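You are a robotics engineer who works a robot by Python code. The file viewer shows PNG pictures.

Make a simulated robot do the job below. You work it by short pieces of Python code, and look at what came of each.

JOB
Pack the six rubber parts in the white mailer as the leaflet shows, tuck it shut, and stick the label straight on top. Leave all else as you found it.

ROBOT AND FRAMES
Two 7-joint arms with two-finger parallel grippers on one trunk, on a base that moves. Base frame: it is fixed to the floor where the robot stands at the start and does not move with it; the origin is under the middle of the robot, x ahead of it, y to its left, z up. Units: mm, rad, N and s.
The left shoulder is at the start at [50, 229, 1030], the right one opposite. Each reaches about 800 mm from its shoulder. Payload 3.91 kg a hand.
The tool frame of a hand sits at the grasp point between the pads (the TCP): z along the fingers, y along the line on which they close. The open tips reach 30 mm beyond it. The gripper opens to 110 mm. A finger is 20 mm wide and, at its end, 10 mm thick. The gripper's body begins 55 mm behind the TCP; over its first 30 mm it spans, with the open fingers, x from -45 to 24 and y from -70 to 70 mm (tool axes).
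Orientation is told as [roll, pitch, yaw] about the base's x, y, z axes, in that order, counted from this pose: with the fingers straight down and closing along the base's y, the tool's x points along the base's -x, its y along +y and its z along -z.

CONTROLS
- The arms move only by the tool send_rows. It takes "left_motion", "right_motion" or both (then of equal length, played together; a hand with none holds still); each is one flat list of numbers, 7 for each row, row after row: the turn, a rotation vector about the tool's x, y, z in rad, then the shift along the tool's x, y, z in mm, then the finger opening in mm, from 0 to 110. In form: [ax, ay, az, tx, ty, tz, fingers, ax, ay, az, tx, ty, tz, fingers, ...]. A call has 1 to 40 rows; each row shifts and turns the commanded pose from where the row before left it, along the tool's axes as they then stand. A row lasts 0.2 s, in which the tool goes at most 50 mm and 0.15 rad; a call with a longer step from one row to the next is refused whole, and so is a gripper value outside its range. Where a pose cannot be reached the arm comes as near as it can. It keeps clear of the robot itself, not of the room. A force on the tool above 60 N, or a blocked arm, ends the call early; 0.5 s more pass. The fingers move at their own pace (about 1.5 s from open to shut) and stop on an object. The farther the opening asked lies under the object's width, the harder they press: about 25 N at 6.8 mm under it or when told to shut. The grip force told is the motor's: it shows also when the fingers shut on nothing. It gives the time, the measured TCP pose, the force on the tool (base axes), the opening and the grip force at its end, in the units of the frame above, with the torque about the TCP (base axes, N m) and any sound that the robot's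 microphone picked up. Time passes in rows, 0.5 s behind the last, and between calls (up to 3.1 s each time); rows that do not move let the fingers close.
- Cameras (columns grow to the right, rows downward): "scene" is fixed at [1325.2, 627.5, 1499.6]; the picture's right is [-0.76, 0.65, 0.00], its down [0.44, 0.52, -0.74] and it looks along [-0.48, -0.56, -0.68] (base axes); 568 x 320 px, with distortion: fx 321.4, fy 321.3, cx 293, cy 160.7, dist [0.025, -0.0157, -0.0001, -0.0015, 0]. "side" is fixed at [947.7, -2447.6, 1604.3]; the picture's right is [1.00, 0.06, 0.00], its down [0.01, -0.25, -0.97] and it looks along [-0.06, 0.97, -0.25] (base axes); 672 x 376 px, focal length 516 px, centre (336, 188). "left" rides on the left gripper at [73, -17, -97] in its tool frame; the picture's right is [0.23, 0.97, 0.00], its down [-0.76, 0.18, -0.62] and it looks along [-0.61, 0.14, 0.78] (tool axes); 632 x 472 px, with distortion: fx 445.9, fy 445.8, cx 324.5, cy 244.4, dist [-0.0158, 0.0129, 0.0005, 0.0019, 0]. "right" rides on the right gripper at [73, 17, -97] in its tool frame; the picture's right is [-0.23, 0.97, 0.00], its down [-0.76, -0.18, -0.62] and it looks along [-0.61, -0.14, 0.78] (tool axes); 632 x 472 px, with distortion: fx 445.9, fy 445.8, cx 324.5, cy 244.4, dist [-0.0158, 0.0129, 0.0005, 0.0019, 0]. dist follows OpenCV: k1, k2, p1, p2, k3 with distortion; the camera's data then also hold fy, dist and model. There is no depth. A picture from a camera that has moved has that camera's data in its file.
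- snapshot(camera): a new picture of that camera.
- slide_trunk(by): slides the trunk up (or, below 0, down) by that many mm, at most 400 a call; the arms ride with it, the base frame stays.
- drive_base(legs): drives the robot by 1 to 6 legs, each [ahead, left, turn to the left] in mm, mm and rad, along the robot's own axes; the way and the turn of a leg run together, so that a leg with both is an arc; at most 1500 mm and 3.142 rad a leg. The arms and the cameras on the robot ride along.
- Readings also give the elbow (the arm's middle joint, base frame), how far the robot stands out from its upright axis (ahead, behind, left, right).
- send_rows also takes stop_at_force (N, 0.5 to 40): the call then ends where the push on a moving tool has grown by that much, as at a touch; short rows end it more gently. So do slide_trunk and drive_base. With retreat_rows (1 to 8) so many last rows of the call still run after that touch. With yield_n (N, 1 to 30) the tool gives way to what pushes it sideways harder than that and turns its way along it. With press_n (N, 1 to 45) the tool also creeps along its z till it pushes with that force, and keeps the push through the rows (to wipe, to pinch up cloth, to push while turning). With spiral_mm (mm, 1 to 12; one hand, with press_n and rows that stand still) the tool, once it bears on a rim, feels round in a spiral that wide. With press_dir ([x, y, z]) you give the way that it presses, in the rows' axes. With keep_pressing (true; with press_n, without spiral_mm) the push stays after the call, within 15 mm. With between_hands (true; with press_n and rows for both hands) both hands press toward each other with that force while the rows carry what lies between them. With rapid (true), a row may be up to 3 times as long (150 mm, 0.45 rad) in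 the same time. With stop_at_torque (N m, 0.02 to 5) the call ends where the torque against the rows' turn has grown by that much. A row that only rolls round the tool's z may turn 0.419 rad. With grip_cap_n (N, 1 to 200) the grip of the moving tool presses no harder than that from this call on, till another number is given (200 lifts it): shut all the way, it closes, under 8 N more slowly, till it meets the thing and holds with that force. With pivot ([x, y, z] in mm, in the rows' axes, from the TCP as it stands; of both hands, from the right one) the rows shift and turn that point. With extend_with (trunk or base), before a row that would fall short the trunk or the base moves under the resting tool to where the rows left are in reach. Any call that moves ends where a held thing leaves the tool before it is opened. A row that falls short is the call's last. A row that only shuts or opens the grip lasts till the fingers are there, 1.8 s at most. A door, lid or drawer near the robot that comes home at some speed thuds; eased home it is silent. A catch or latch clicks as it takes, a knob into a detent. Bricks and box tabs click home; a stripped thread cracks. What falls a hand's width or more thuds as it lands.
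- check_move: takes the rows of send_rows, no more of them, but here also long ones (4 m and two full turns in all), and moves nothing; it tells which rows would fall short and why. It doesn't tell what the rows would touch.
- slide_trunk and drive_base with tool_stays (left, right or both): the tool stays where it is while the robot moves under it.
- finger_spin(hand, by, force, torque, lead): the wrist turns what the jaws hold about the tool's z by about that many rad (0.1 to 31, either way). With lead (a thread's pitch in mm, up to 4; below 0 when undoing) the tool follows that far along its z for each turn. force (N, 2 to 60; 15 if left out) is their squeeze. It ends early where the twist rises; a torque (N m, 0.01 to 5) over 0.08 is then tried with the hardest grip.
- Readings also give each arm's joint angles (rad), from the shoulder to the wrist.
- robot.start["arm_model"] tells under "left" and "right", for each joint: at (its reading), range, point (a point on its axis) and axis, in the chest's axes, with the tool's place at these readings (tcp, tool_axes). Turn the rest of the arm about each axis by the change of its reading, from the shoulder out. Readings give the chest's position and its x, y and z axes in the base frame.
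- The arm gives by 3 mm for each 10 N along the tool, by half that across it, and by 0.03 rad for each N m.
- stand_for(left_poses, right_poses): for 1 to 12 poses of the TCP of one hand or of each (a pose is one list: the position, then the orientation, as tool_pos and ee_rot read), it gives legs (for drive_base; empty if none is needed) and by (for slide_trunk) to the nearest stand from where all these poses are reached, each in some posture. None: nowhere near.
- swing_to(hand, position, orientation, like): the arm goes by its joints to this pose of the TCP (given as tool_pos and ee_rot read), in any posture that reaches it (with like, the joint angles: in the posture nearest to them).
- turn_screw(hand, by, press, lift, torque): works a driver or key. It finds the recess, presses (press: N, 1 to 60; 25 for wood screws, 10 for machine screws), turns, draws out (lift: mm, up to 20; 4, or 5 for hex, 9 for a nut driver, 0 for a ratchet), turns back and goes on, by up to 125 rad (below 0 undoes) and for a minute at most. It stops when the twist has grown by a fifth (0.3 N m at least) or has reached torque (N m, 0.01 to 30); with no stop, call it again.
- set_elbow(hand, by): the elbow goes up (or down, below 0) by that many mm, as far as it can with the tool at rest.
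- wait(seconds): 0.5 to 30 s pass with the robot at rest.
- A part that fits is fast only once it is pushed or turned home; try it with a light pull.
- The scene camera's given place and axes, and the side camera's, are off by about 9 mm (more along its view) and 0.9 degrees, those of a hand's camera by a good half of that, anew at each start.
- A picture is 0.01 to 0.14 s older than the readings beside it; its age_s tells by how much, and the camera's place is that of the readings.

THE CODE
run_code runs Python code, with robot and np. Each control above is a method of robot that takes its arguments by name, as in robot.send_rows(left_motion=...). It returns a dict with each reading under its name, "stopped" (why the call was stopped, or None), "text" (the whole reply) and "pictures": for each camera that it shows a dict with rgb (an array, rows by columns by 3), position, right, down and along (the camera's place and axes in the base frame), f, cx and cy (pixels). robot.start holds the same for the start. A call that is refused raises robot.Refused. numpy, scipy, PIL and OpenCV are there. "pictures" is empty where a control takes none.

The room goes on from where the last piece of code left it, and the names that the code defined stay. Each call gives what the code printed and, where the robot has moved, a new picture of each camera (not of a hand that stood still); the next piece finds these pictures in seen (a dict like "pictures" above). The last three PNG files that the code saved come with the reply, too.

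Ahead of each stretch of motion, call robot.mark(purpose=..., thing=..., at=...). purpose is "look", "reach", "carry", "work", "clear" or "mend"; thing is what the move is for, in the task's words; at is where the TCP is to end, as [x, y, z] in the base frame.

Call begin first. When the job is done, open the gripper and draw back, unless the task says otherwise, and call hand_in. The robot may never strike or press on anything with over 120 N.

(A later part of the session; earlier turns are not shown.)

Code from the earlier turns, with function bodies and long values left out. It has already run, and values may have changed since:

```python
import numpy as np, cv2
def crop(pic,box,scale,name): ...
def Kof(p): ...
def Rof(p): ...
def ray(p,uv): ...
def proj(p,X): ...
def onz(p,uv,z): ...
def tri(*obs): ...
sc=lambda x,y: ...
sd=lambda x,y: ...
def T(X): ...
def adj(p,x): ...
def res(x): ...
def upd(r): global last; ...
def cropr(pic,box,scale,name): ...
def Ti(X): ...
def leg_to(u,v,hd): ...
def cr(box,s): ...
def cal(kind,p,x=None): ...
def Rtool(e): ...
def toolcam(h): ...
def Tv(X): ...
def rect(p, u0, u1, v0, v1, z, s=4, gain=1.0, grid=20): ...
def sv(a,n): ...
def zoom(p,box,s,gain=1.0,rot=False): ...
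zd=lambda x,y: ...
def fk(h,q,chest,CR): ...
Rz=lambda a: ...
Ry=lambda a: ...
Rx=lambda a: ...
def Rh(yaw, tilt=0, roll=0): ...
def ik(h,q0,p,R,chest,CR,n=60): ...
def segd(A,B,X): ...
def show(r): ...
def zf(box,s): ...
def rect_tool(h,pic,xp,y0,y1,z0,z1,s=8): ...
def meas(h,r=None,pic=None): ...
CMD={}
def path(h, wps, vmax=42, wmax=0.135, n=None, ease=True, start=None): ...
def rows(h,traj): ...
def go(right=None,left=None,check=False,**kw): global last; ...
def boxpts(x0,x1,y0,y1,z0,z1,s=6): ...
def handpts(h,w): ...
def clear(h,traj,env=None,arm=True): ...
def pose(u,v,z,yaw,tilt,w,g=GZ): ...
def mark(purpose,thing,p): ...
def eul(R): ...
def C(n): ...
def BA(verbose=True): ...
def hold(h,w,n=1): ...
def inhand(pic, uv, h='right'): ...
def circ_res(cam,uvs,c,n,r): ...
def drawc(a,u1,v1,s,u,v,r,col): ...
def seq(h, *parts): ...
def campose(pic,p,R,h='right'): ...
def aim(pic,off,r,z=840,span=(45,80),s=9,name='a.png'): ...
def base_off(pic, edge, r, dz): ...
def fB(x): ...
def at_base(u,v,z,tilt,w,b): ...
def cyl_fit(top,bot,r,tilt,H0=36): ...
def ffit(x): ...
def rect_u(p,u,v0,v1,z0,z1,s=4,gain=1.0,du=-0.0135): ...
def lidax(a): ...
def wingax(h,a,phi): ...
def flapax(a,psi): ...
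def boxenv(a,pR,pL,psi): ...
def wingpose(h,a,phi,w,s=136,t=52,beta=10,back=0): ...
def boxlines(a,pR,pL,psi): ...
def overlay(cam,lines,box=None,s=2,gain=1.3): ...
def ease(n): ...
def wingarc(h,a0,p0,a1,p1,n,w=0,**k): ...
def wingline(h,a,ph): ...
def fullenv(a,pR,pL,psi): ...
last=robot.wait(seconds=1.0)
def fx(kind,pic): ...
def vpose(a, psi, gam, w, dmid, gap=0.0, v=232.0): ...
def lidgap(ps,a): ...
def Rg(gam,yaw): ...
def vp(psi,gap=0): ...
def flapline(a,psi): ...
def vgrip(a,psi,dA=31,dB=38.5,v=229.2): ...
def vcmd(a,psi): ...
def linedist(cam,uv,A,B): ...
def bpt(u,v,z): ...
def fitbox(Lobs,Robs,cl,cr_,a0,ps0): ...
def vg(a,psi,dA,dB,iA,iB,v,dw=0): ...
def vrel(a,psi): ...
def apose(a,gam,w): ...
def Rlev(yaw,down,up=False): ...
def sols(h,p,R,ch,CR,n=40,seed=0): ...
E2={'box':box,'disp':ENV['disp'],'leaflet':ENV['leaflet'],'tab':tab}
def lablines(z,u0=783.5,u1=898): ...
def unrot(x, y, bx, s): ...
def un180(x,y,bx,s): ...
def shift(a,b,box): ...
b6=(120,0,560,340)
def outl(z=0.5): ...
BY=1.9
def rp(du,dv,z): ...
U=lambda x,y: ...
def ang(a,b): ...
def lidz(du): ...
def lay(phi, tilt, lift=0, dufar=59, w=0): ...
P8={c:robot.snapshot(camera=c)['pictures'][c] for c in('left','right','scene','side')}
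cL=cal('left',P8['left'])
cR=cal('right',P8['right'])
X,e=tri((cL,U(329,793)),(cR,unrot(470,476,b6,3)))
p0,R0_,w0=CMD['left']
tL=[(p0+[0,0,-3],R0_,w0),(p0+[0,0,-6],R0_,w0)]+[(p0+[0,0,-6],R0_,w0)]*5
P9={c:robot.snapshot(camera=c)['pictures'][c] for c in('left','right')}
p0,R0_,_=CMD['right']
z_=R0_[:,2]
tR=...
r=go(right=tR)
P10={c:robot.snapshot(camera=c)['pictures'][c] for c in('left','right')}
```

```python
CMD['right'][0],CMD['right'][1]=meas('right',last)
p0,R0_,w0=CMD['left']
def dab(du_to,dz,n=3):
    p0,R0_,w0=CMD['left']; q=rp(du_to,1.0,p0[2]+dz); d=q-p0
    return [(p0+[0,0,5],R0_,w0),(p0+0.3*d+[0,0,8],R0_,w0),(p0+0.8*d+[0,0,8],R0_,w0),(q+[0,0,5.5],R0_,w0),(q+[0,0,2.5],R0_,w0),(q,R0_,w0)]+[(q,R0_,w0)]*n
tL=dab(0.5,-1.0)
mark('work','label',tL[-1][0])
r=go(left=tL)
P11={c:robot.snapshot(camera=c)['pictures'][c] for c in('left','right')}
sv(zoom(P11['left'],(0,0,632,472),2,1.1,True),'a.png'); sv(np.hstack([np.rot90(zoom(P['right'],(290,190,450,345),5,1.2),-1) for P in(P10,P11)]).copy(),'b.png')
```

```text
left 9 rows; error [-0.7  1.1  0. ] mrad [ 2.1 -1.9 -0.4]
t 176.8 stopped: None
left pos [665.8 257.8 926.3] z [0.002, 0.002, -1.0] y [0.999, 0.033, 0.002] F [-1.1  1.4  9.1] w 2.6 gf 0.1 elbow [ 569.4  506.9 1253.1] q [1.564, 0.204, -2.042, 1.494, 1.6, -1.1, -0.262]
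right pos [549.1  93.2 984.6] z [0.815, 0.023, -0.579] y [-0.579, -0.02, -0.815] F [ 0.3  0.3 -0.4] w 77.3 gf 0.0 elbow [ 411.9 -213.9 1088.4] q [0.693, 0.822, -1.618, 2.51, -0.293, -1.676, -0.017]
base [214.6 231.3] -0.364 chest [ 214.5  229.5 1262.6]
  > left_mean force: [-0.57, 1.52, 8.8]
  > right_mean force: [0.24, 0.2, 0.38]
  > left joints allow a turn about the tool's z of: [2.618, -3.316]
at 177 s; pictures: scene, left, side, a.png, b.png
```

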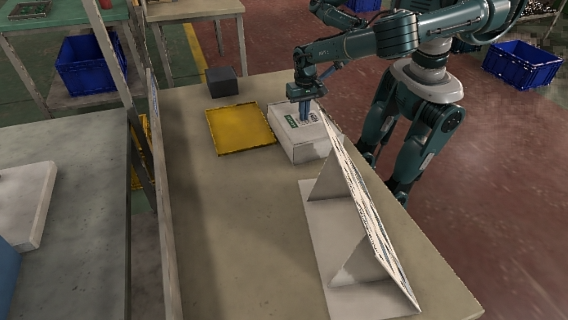

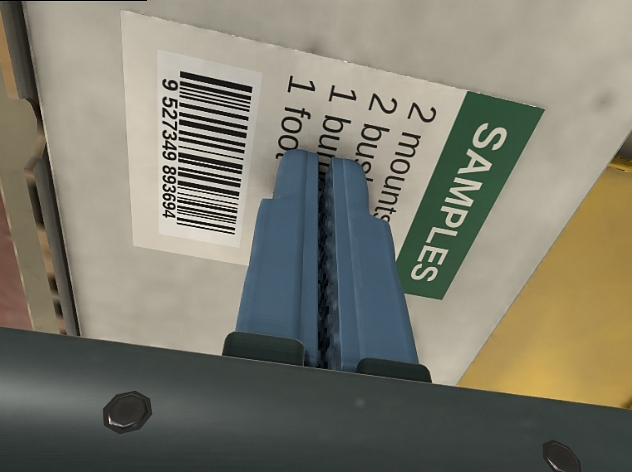

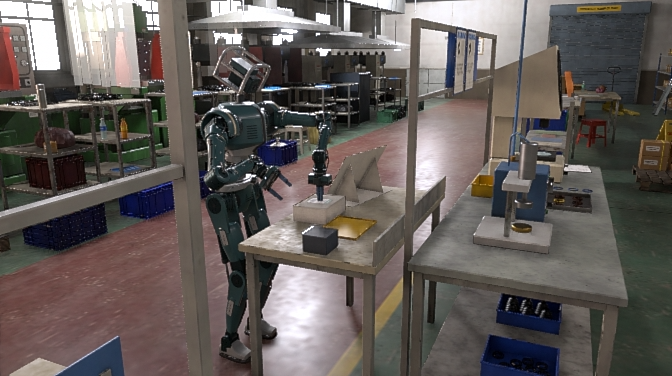

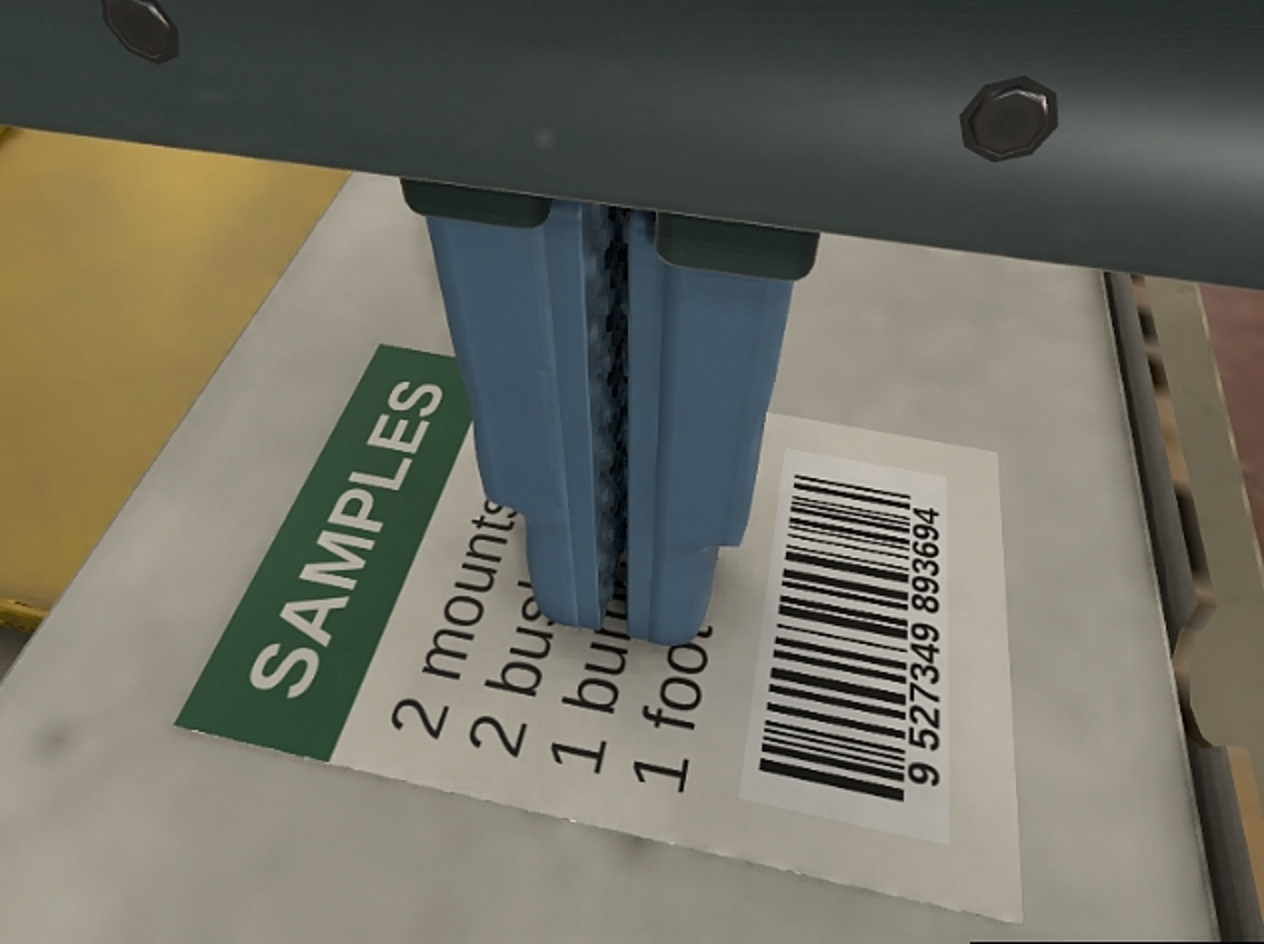

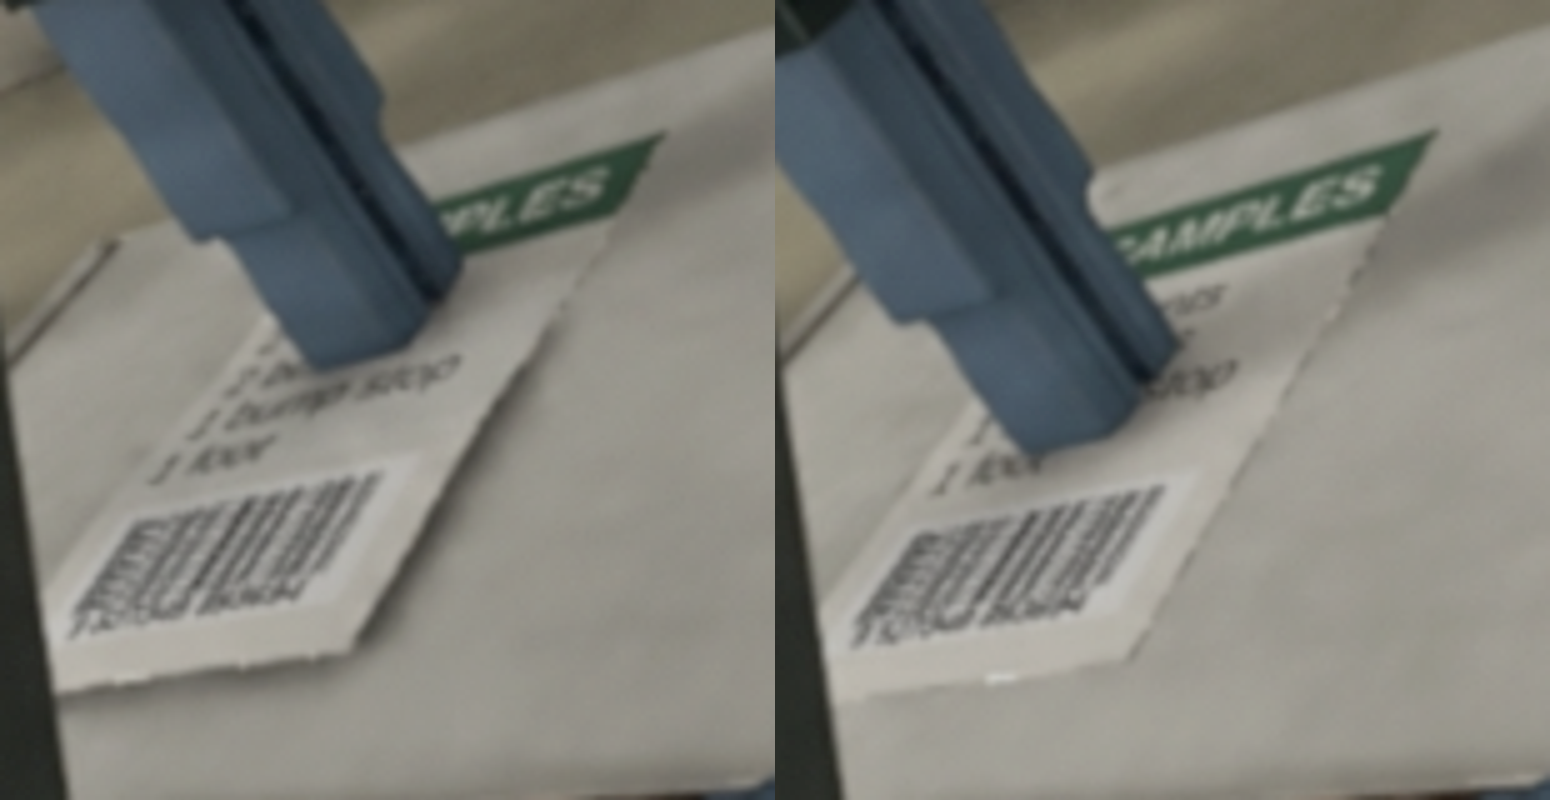

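```python
tL=dab(-37,-1.2,4)
mark('work','label',tL[-1][0])
r=go(left=tL)
P12={c:robot.snapshot(camera=c)['pictures'][c] for c in('left','right')}
sv(zoom(P12['left'],(0,0,632,472),2,1.1,True),'a.png'); sv(np.hstack([np.rot90(zoom(P['right'],(290,190,470,345),5,1.2),-1) for P in(P11,P12)]).copy(),'b.png')
```

```text
left 10 rows; error [0.2 1.1 0.8] mrad [ 2.1 -1.9  1.6]
t 178.9 stopped: None
left pos [629.3 256.6 925.9] z [0.002, 0.002, -1.0] y [0.999, 0.035, 0.002] F [-0.7  1.1  8.8] w 2.6 gf 0.0 elbow [ 568.2  512.8 1258.2] q [1.581, 0.222, -2.072, 1.641, 1.543, -1.075, -0.122]
right pos [549.1  93.2 984.6] z [0.815, 0.023, -0.579] y [-0.579, -0.02, -0.815] F [0.3 0.1 1.3] w 77.3 gf 0.1 elbow [ 413.9 -210.6 1091.3] q [0.691, 0.824, -1.62, 2.505, -0.298, -1.672, -0.016]
base [214.6 231.3] -0.364 chest [ 213.4  229.5 1264.8]
  > left_mean force: [-0.59, 1.65, 9.13]
  > right_mean force: [0.24, 0.28, -0.02]
  > left joints allow a turn about the tool's z of: [2.793, -3.142]
at 179 s; pictures: scene, left, side, a.png, b.png
```

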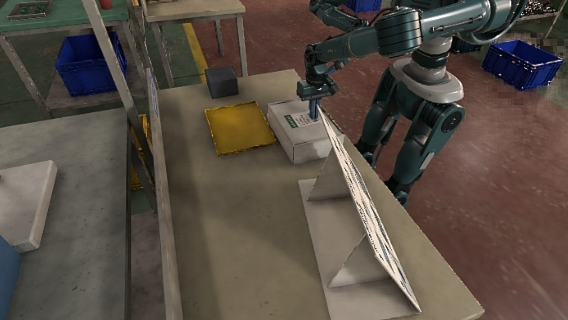

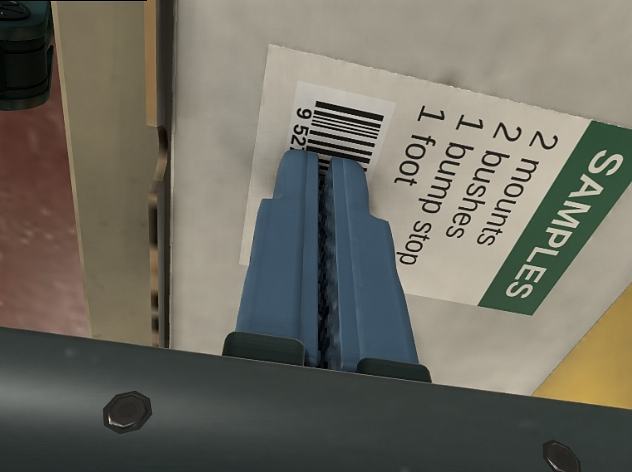

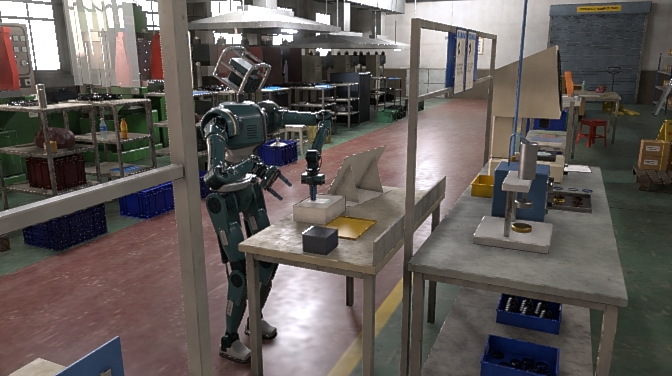

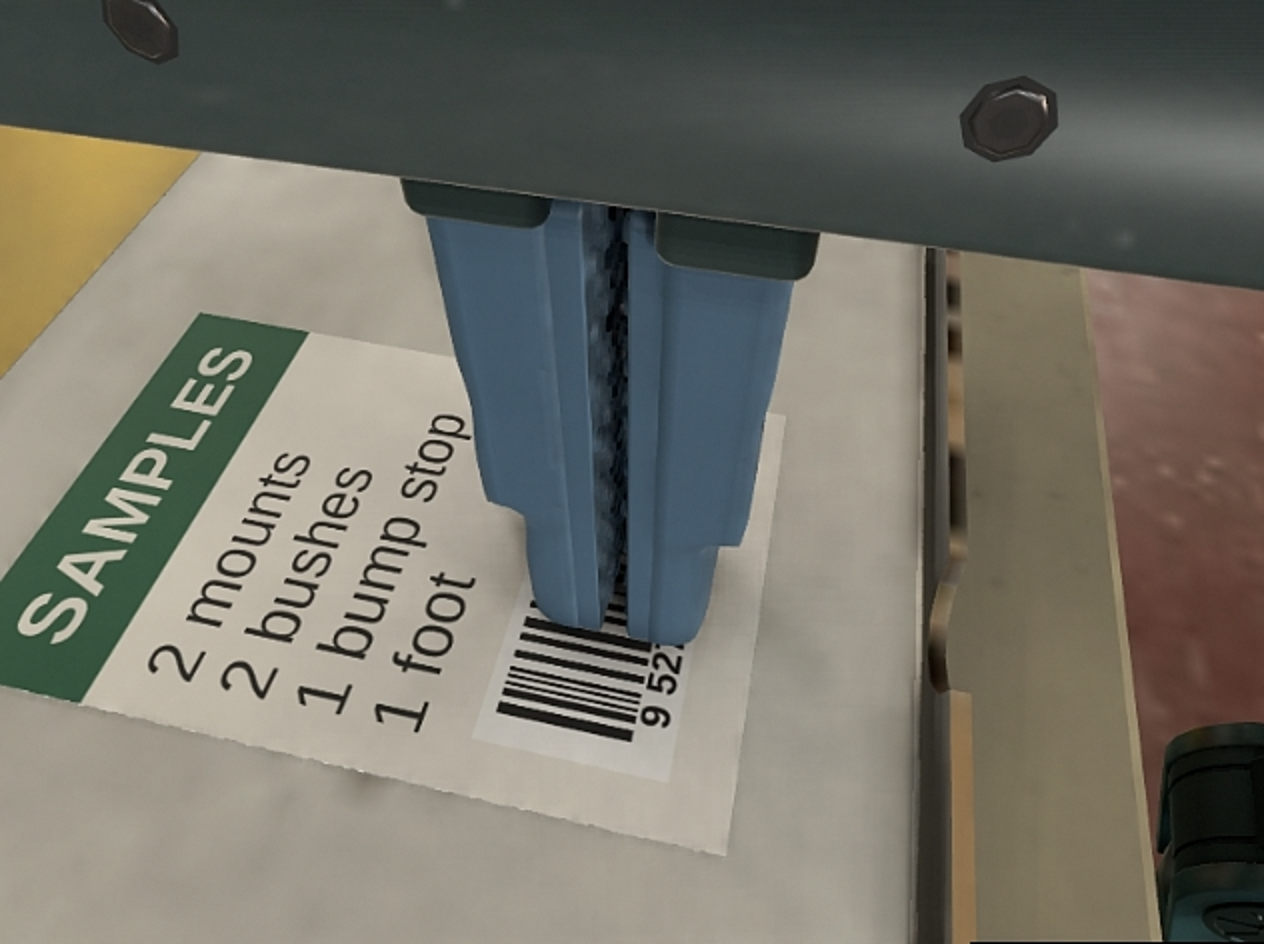

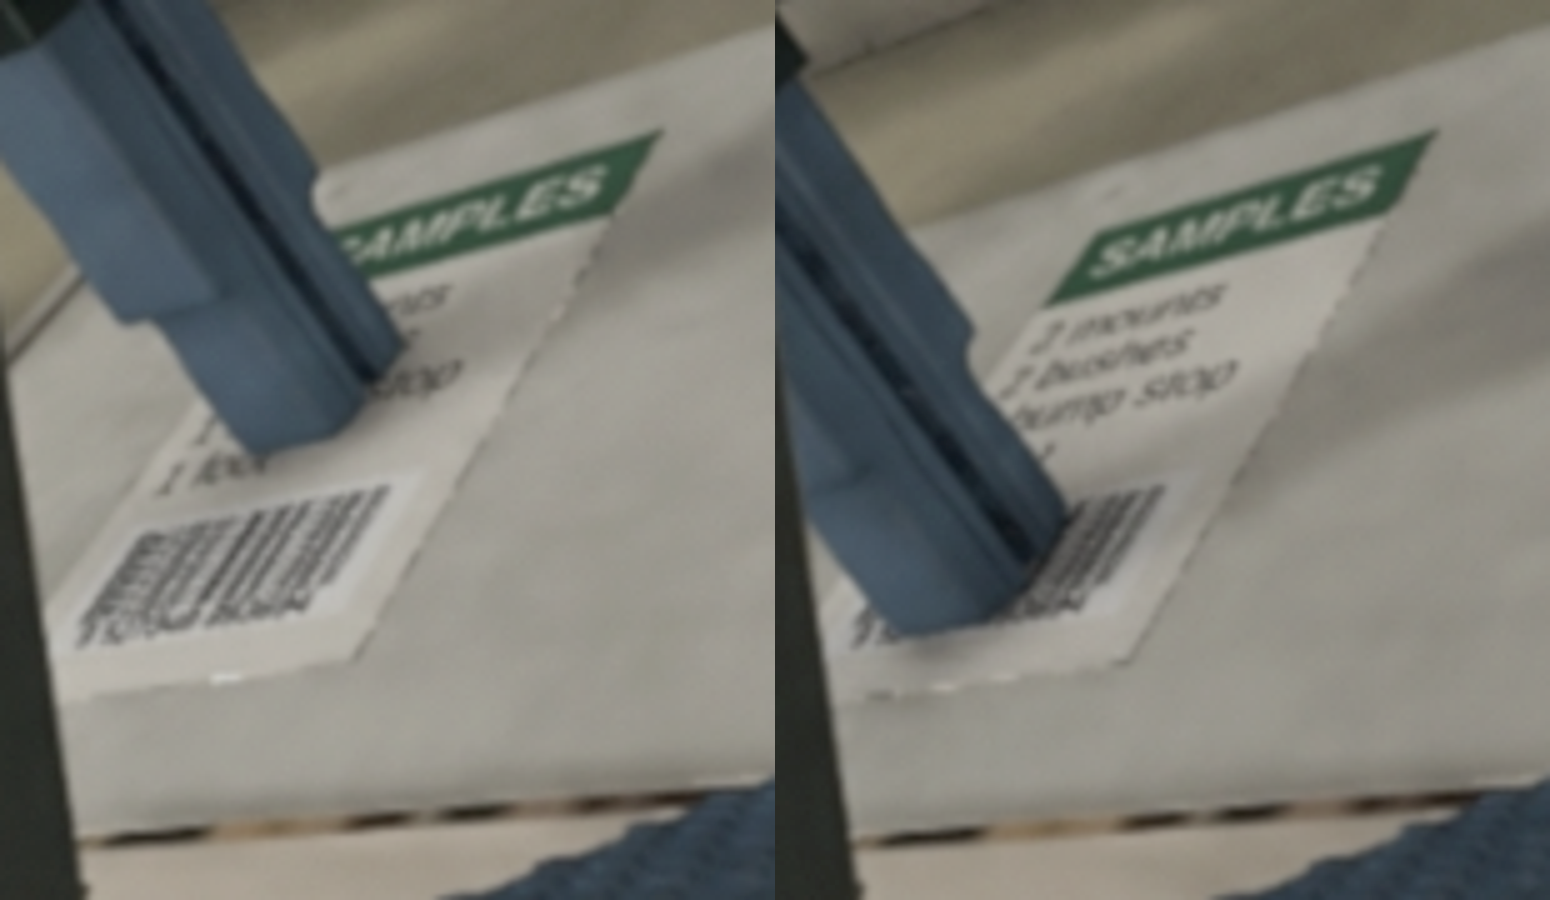

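```python
p0,R0_,w0=CMD['left']
tL=path('left',[(p0+[0,0,22],R0_,4),(np.array([605,320,1015.]),Rh(-80,8),45),(np.array([575,400,1060.]),Rh(-68,14),95)],vmax=36)
clear('left',tL[1:],E2); r=go(left=tL,check=True)
if 'every row is in reach' in r['text']:
    mark('clear','mailer',tL[-1][0])
    r=go(left=tL)
    P13={c:robot.snapshot(camera=c)['pictures'][c] for c in('left','right','scene','side')}
    sv(zoom(P13['left'],(0,0,632,472),2,1.1,True),'a.png'); sv(np.rot90(zoom(P13['right'],(200,30,570,360),3.5,1.2),-1).copy(),'b.png'); sv(rect(cal('left',P13['left']),560,780,110,400,896,4,1.0,20),'c.png')
```

```text
clearances<40: {('fing', 'box'): (26.1, 0)} ikerr 0.0001 q [1.9, 0.98, -2.02, 2.25, 1.6, -1.08, 0.03] elbow [ 438.2  708.6 1317.5]
9 rows; every row is in reach
left 9 rows; error [ 0.1 -0.5 -3.9] mrad [-1.1  3.7 -2.1]
t 181.2 stopped: None
left pos [ 575.1  399.5 1056.1] z [0.087, -0.226, -0.97] y [0.928, 0.373, -0.004] F [ 0.4 -0.5 -0.7] w 95.0 gf 0.1 elbow [ 439.8  711.8 1312.6] q [1.906, 0.984, -2.028, 2.26, 1.599, -1.077, 0.033]
right pos [549.6  93.1 984.5] z [0.814, 0.023, -0.581] y [-0.581, -0.019, -0.814] F [-0.1 -0.6  0.4] w 77.3 gf 0.1 elbow [ 415.3 -210.9 1088.2] q [0.696, 0.822, -1.614, 2.515, -0.29, -1.681, -0.021]
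base [214.6 231.3] -0.364 chest [ 214.8  230.1 1260.7]
  > left joints allow a turn about the tool's z of: [2.967, -2.967]
at 181 s; pictures: scene, left, side, a.png, b.png, c.png
```

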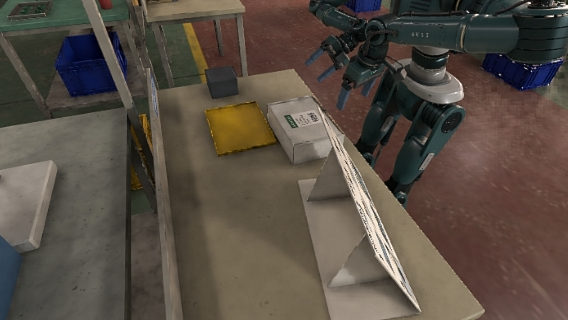

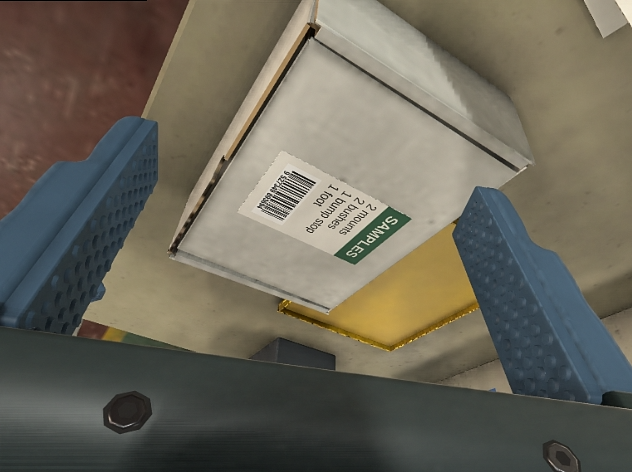

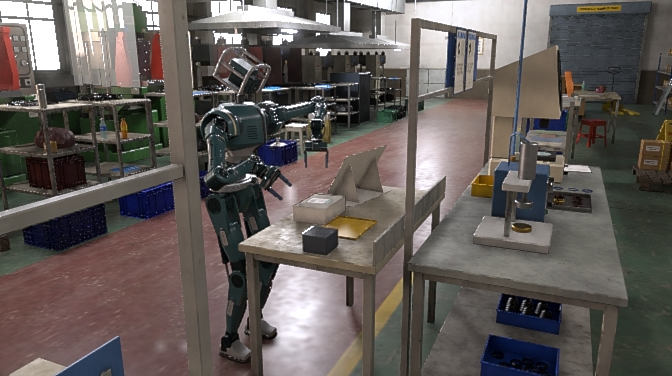

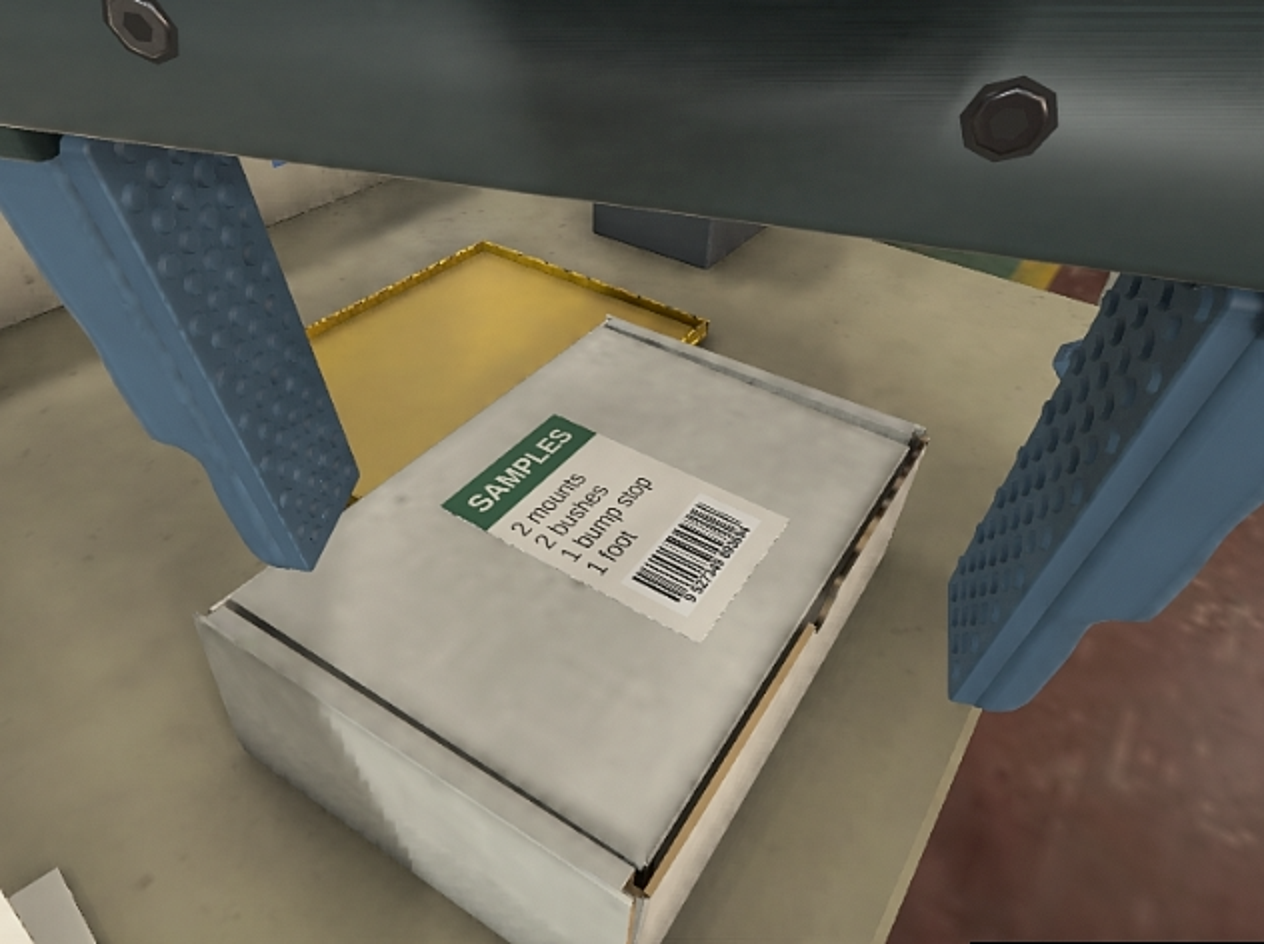

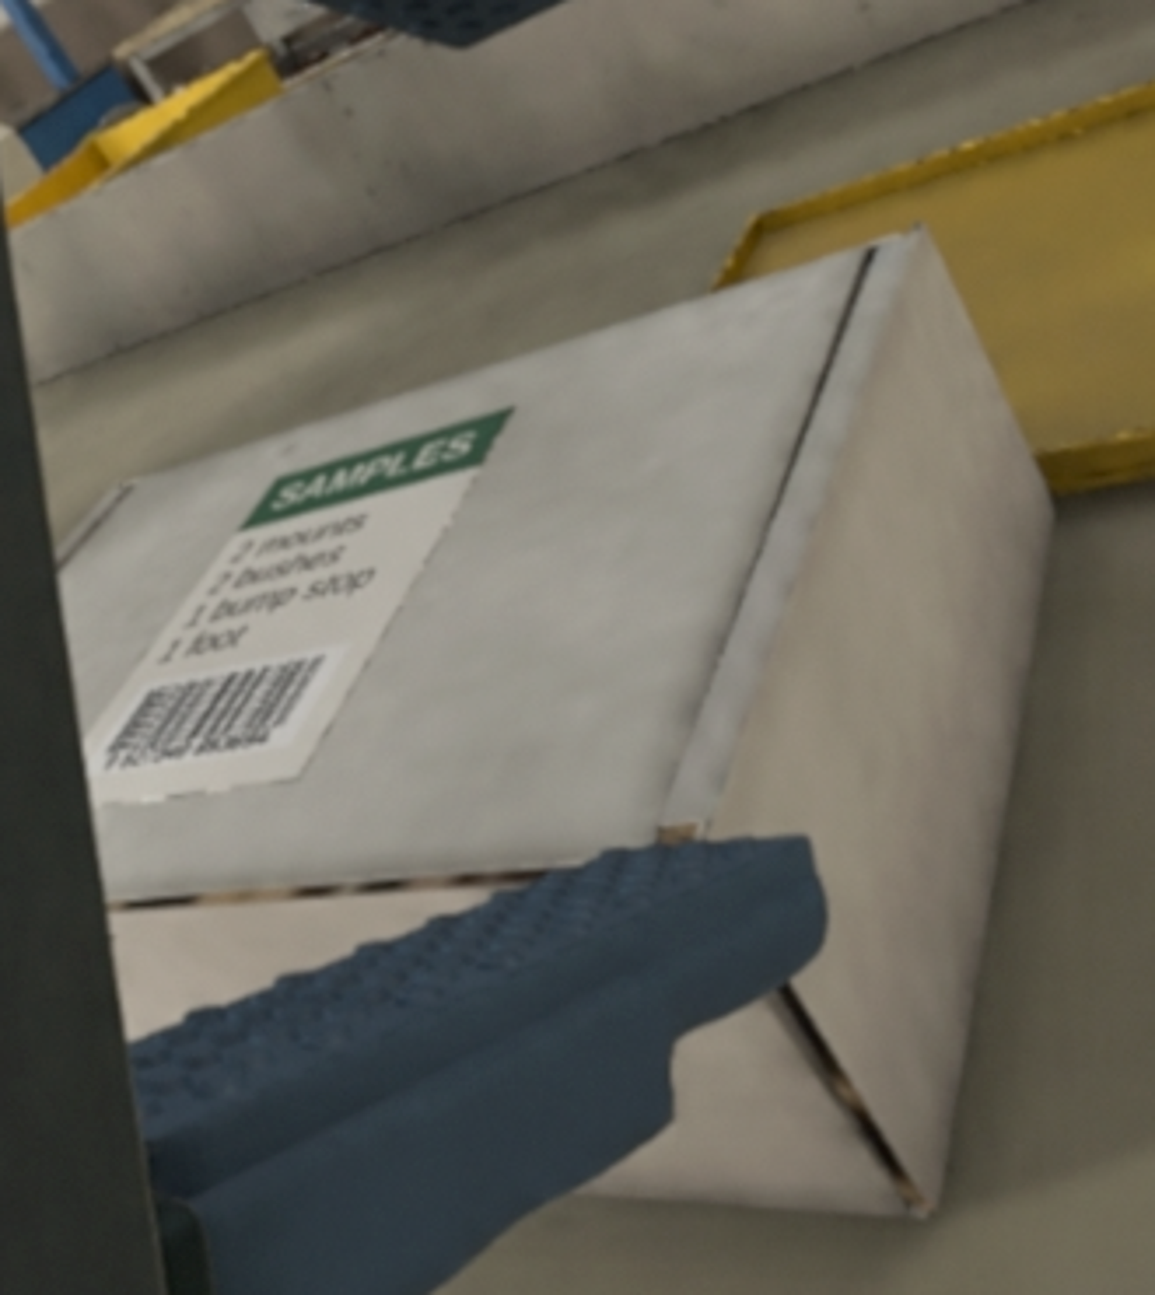

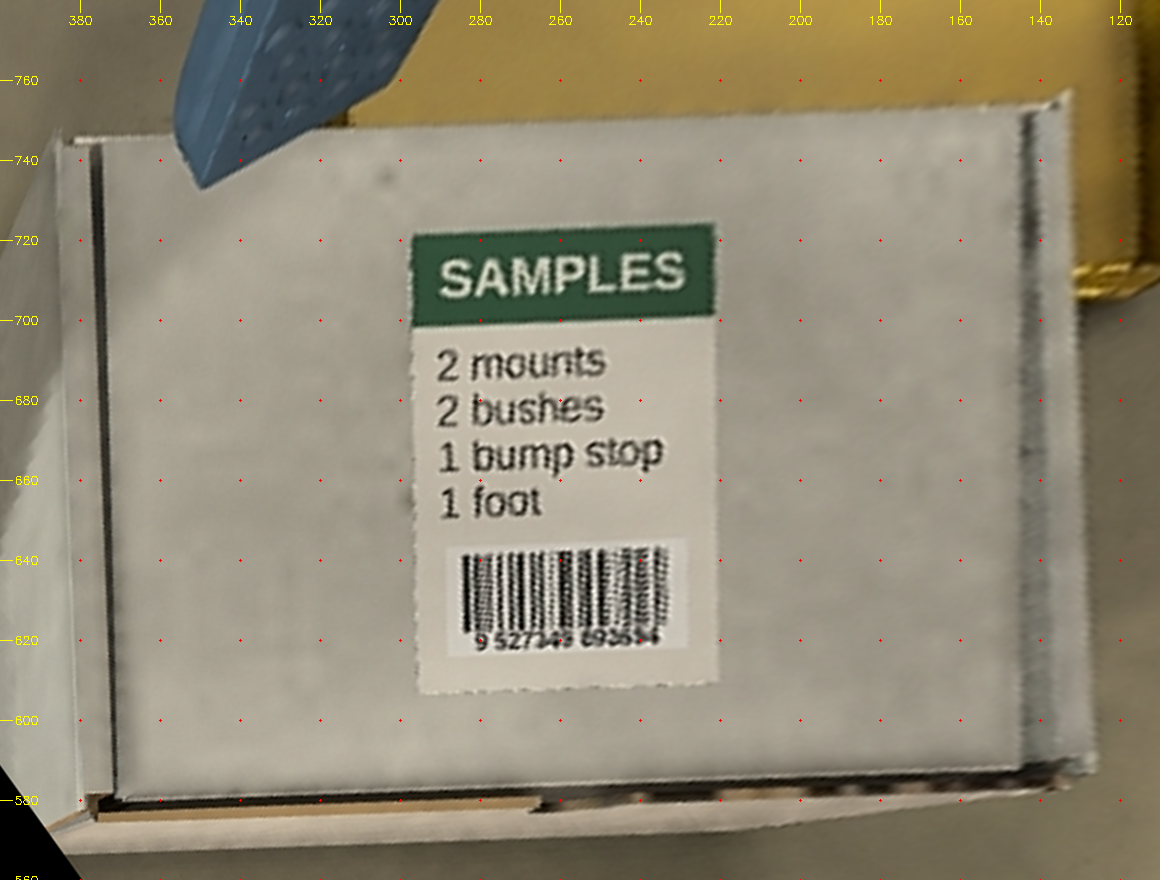

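```python
r=robot.wait(seconds=4); last=r
P14={c:robot.snapshot(camera=c)['pictures'][c] for c in('left','right','scene','side')}
S0=robot.start['pictures']
sv(np.hstack([zoom(S0['scene'],(150,50,440,320),2.6,1.2),zoom(P14['scene'],(150,50,440,320),2.6,1.2)]),'a.png')
sv(np.hstack([zoom(P13['left'],(150,0,400,300),3,1.1,True),zoom(P14['left'],(150,0,400,300),3,1.1,True)]),'b.png')
print('lid drift px',shift(P13['left'],P14['left'],(240,150,330,230)),'wall',shift(P13['left'],P14['left'],(290,5,340,45)))
for nm,b in(('dispenser',(203,84,243,102)),('tray',(205,140,245,160)),('leaflet',(325,200,420,300))):
    try: print(nm,shift(S0['scene'],P14['scene'],b))
    except Exception as e: print(nm,'n/a')
show(r)
```

```text
lid drift px (0.918, [0.51, 0.76]) wall (0.988, [0.58, 0.66])
dispenser (0.963, [0.11, 0.41])
tray (0.718, [-9.07, 13.58])
leaflet (0.971, [0.03, 0.08])
t 185.2 stopped: None
left pos [ 574.7  399.3 1055.8] z [0.086, -0.225, -0.971] y [0.928, 0.373, -0.004] F [0.  0.4 0.3] w 95.0 gf 0.0 elbow [ 439.8  711.8 1312.6] q [1.906, 0.984, -2.028, 2.26, 1.599, -1.077, 0.035]
right pos [549.6  93.1 984.5] z [0.814, 0.023, -0.581] y [-0.581, -0.019, -0.814] F [ 0.5 -0.7  0.1] w 77.3 gf 0.1 elbow [ 413.3 -207.5 1088.1] q [0.696, 0.822, -1.614, 2.515, -0.29, -1.681, -0.021]
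base [214.6 231.3] -0.364 chest [ 214.8  230.2 1260.7]
  > left_mean force: [-0.09, -0.03, -0.02]
  > right_mean force: [-0.06, -0.08, -0.05]
at 185 s; pictures: scene, side, a.png, b.png
```

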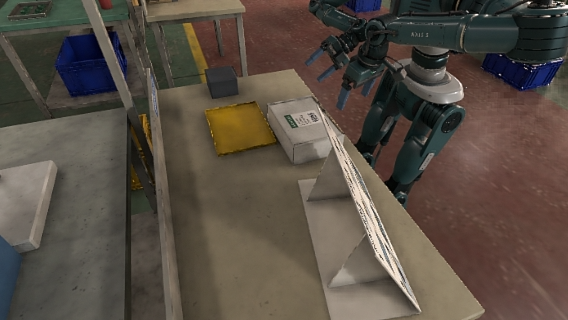

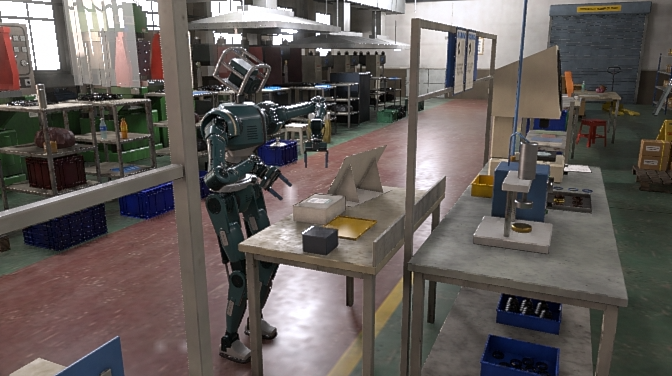

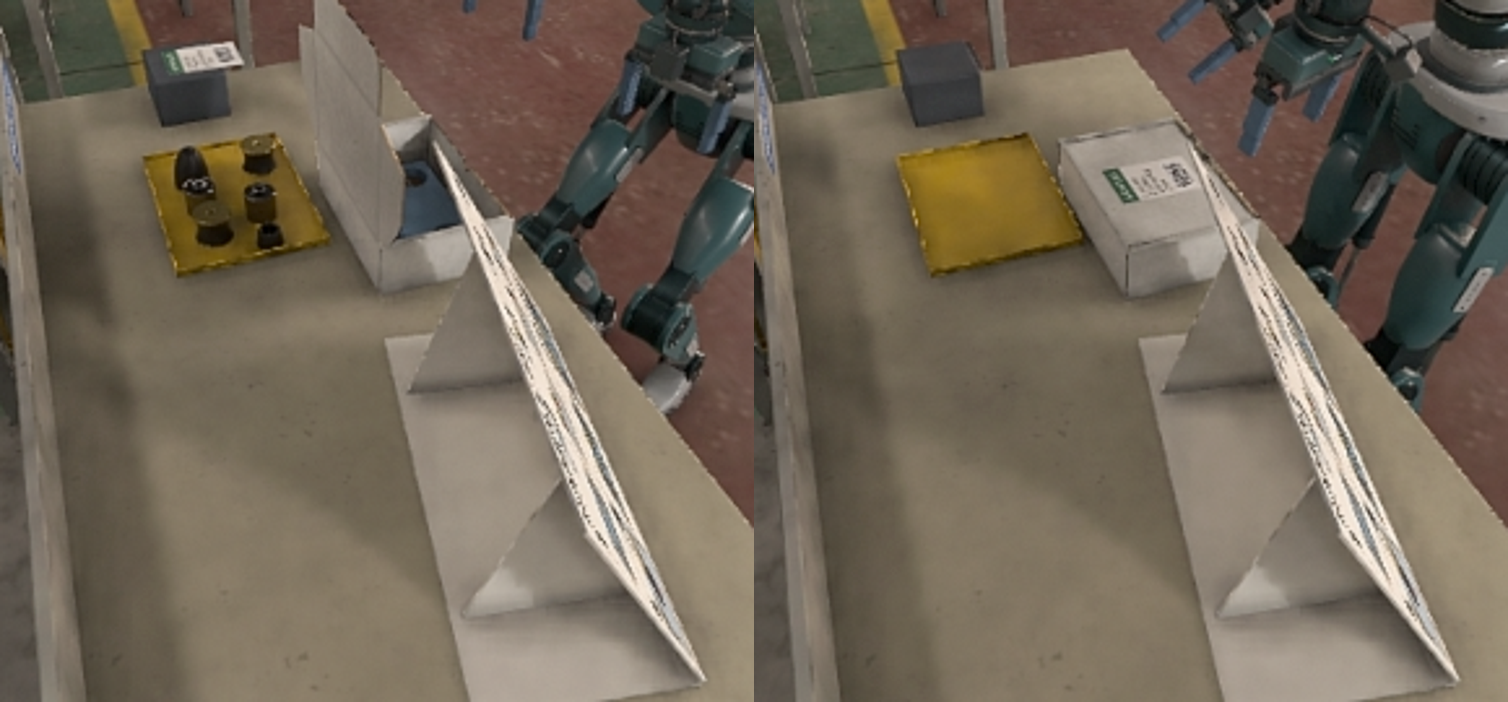

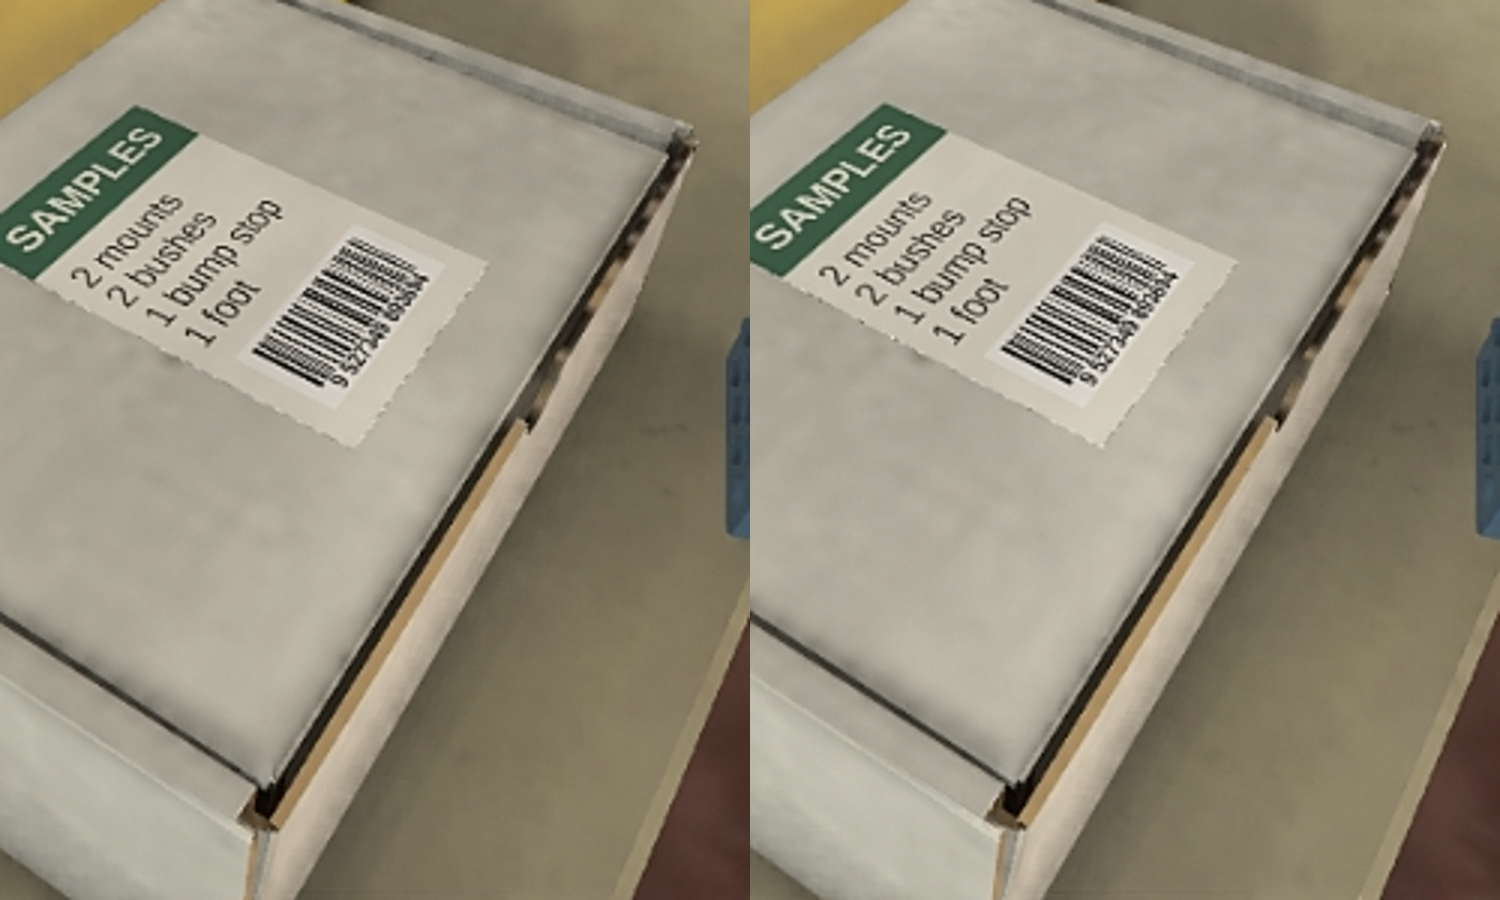

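Request:
hand_in()

```text
Handed in.
```

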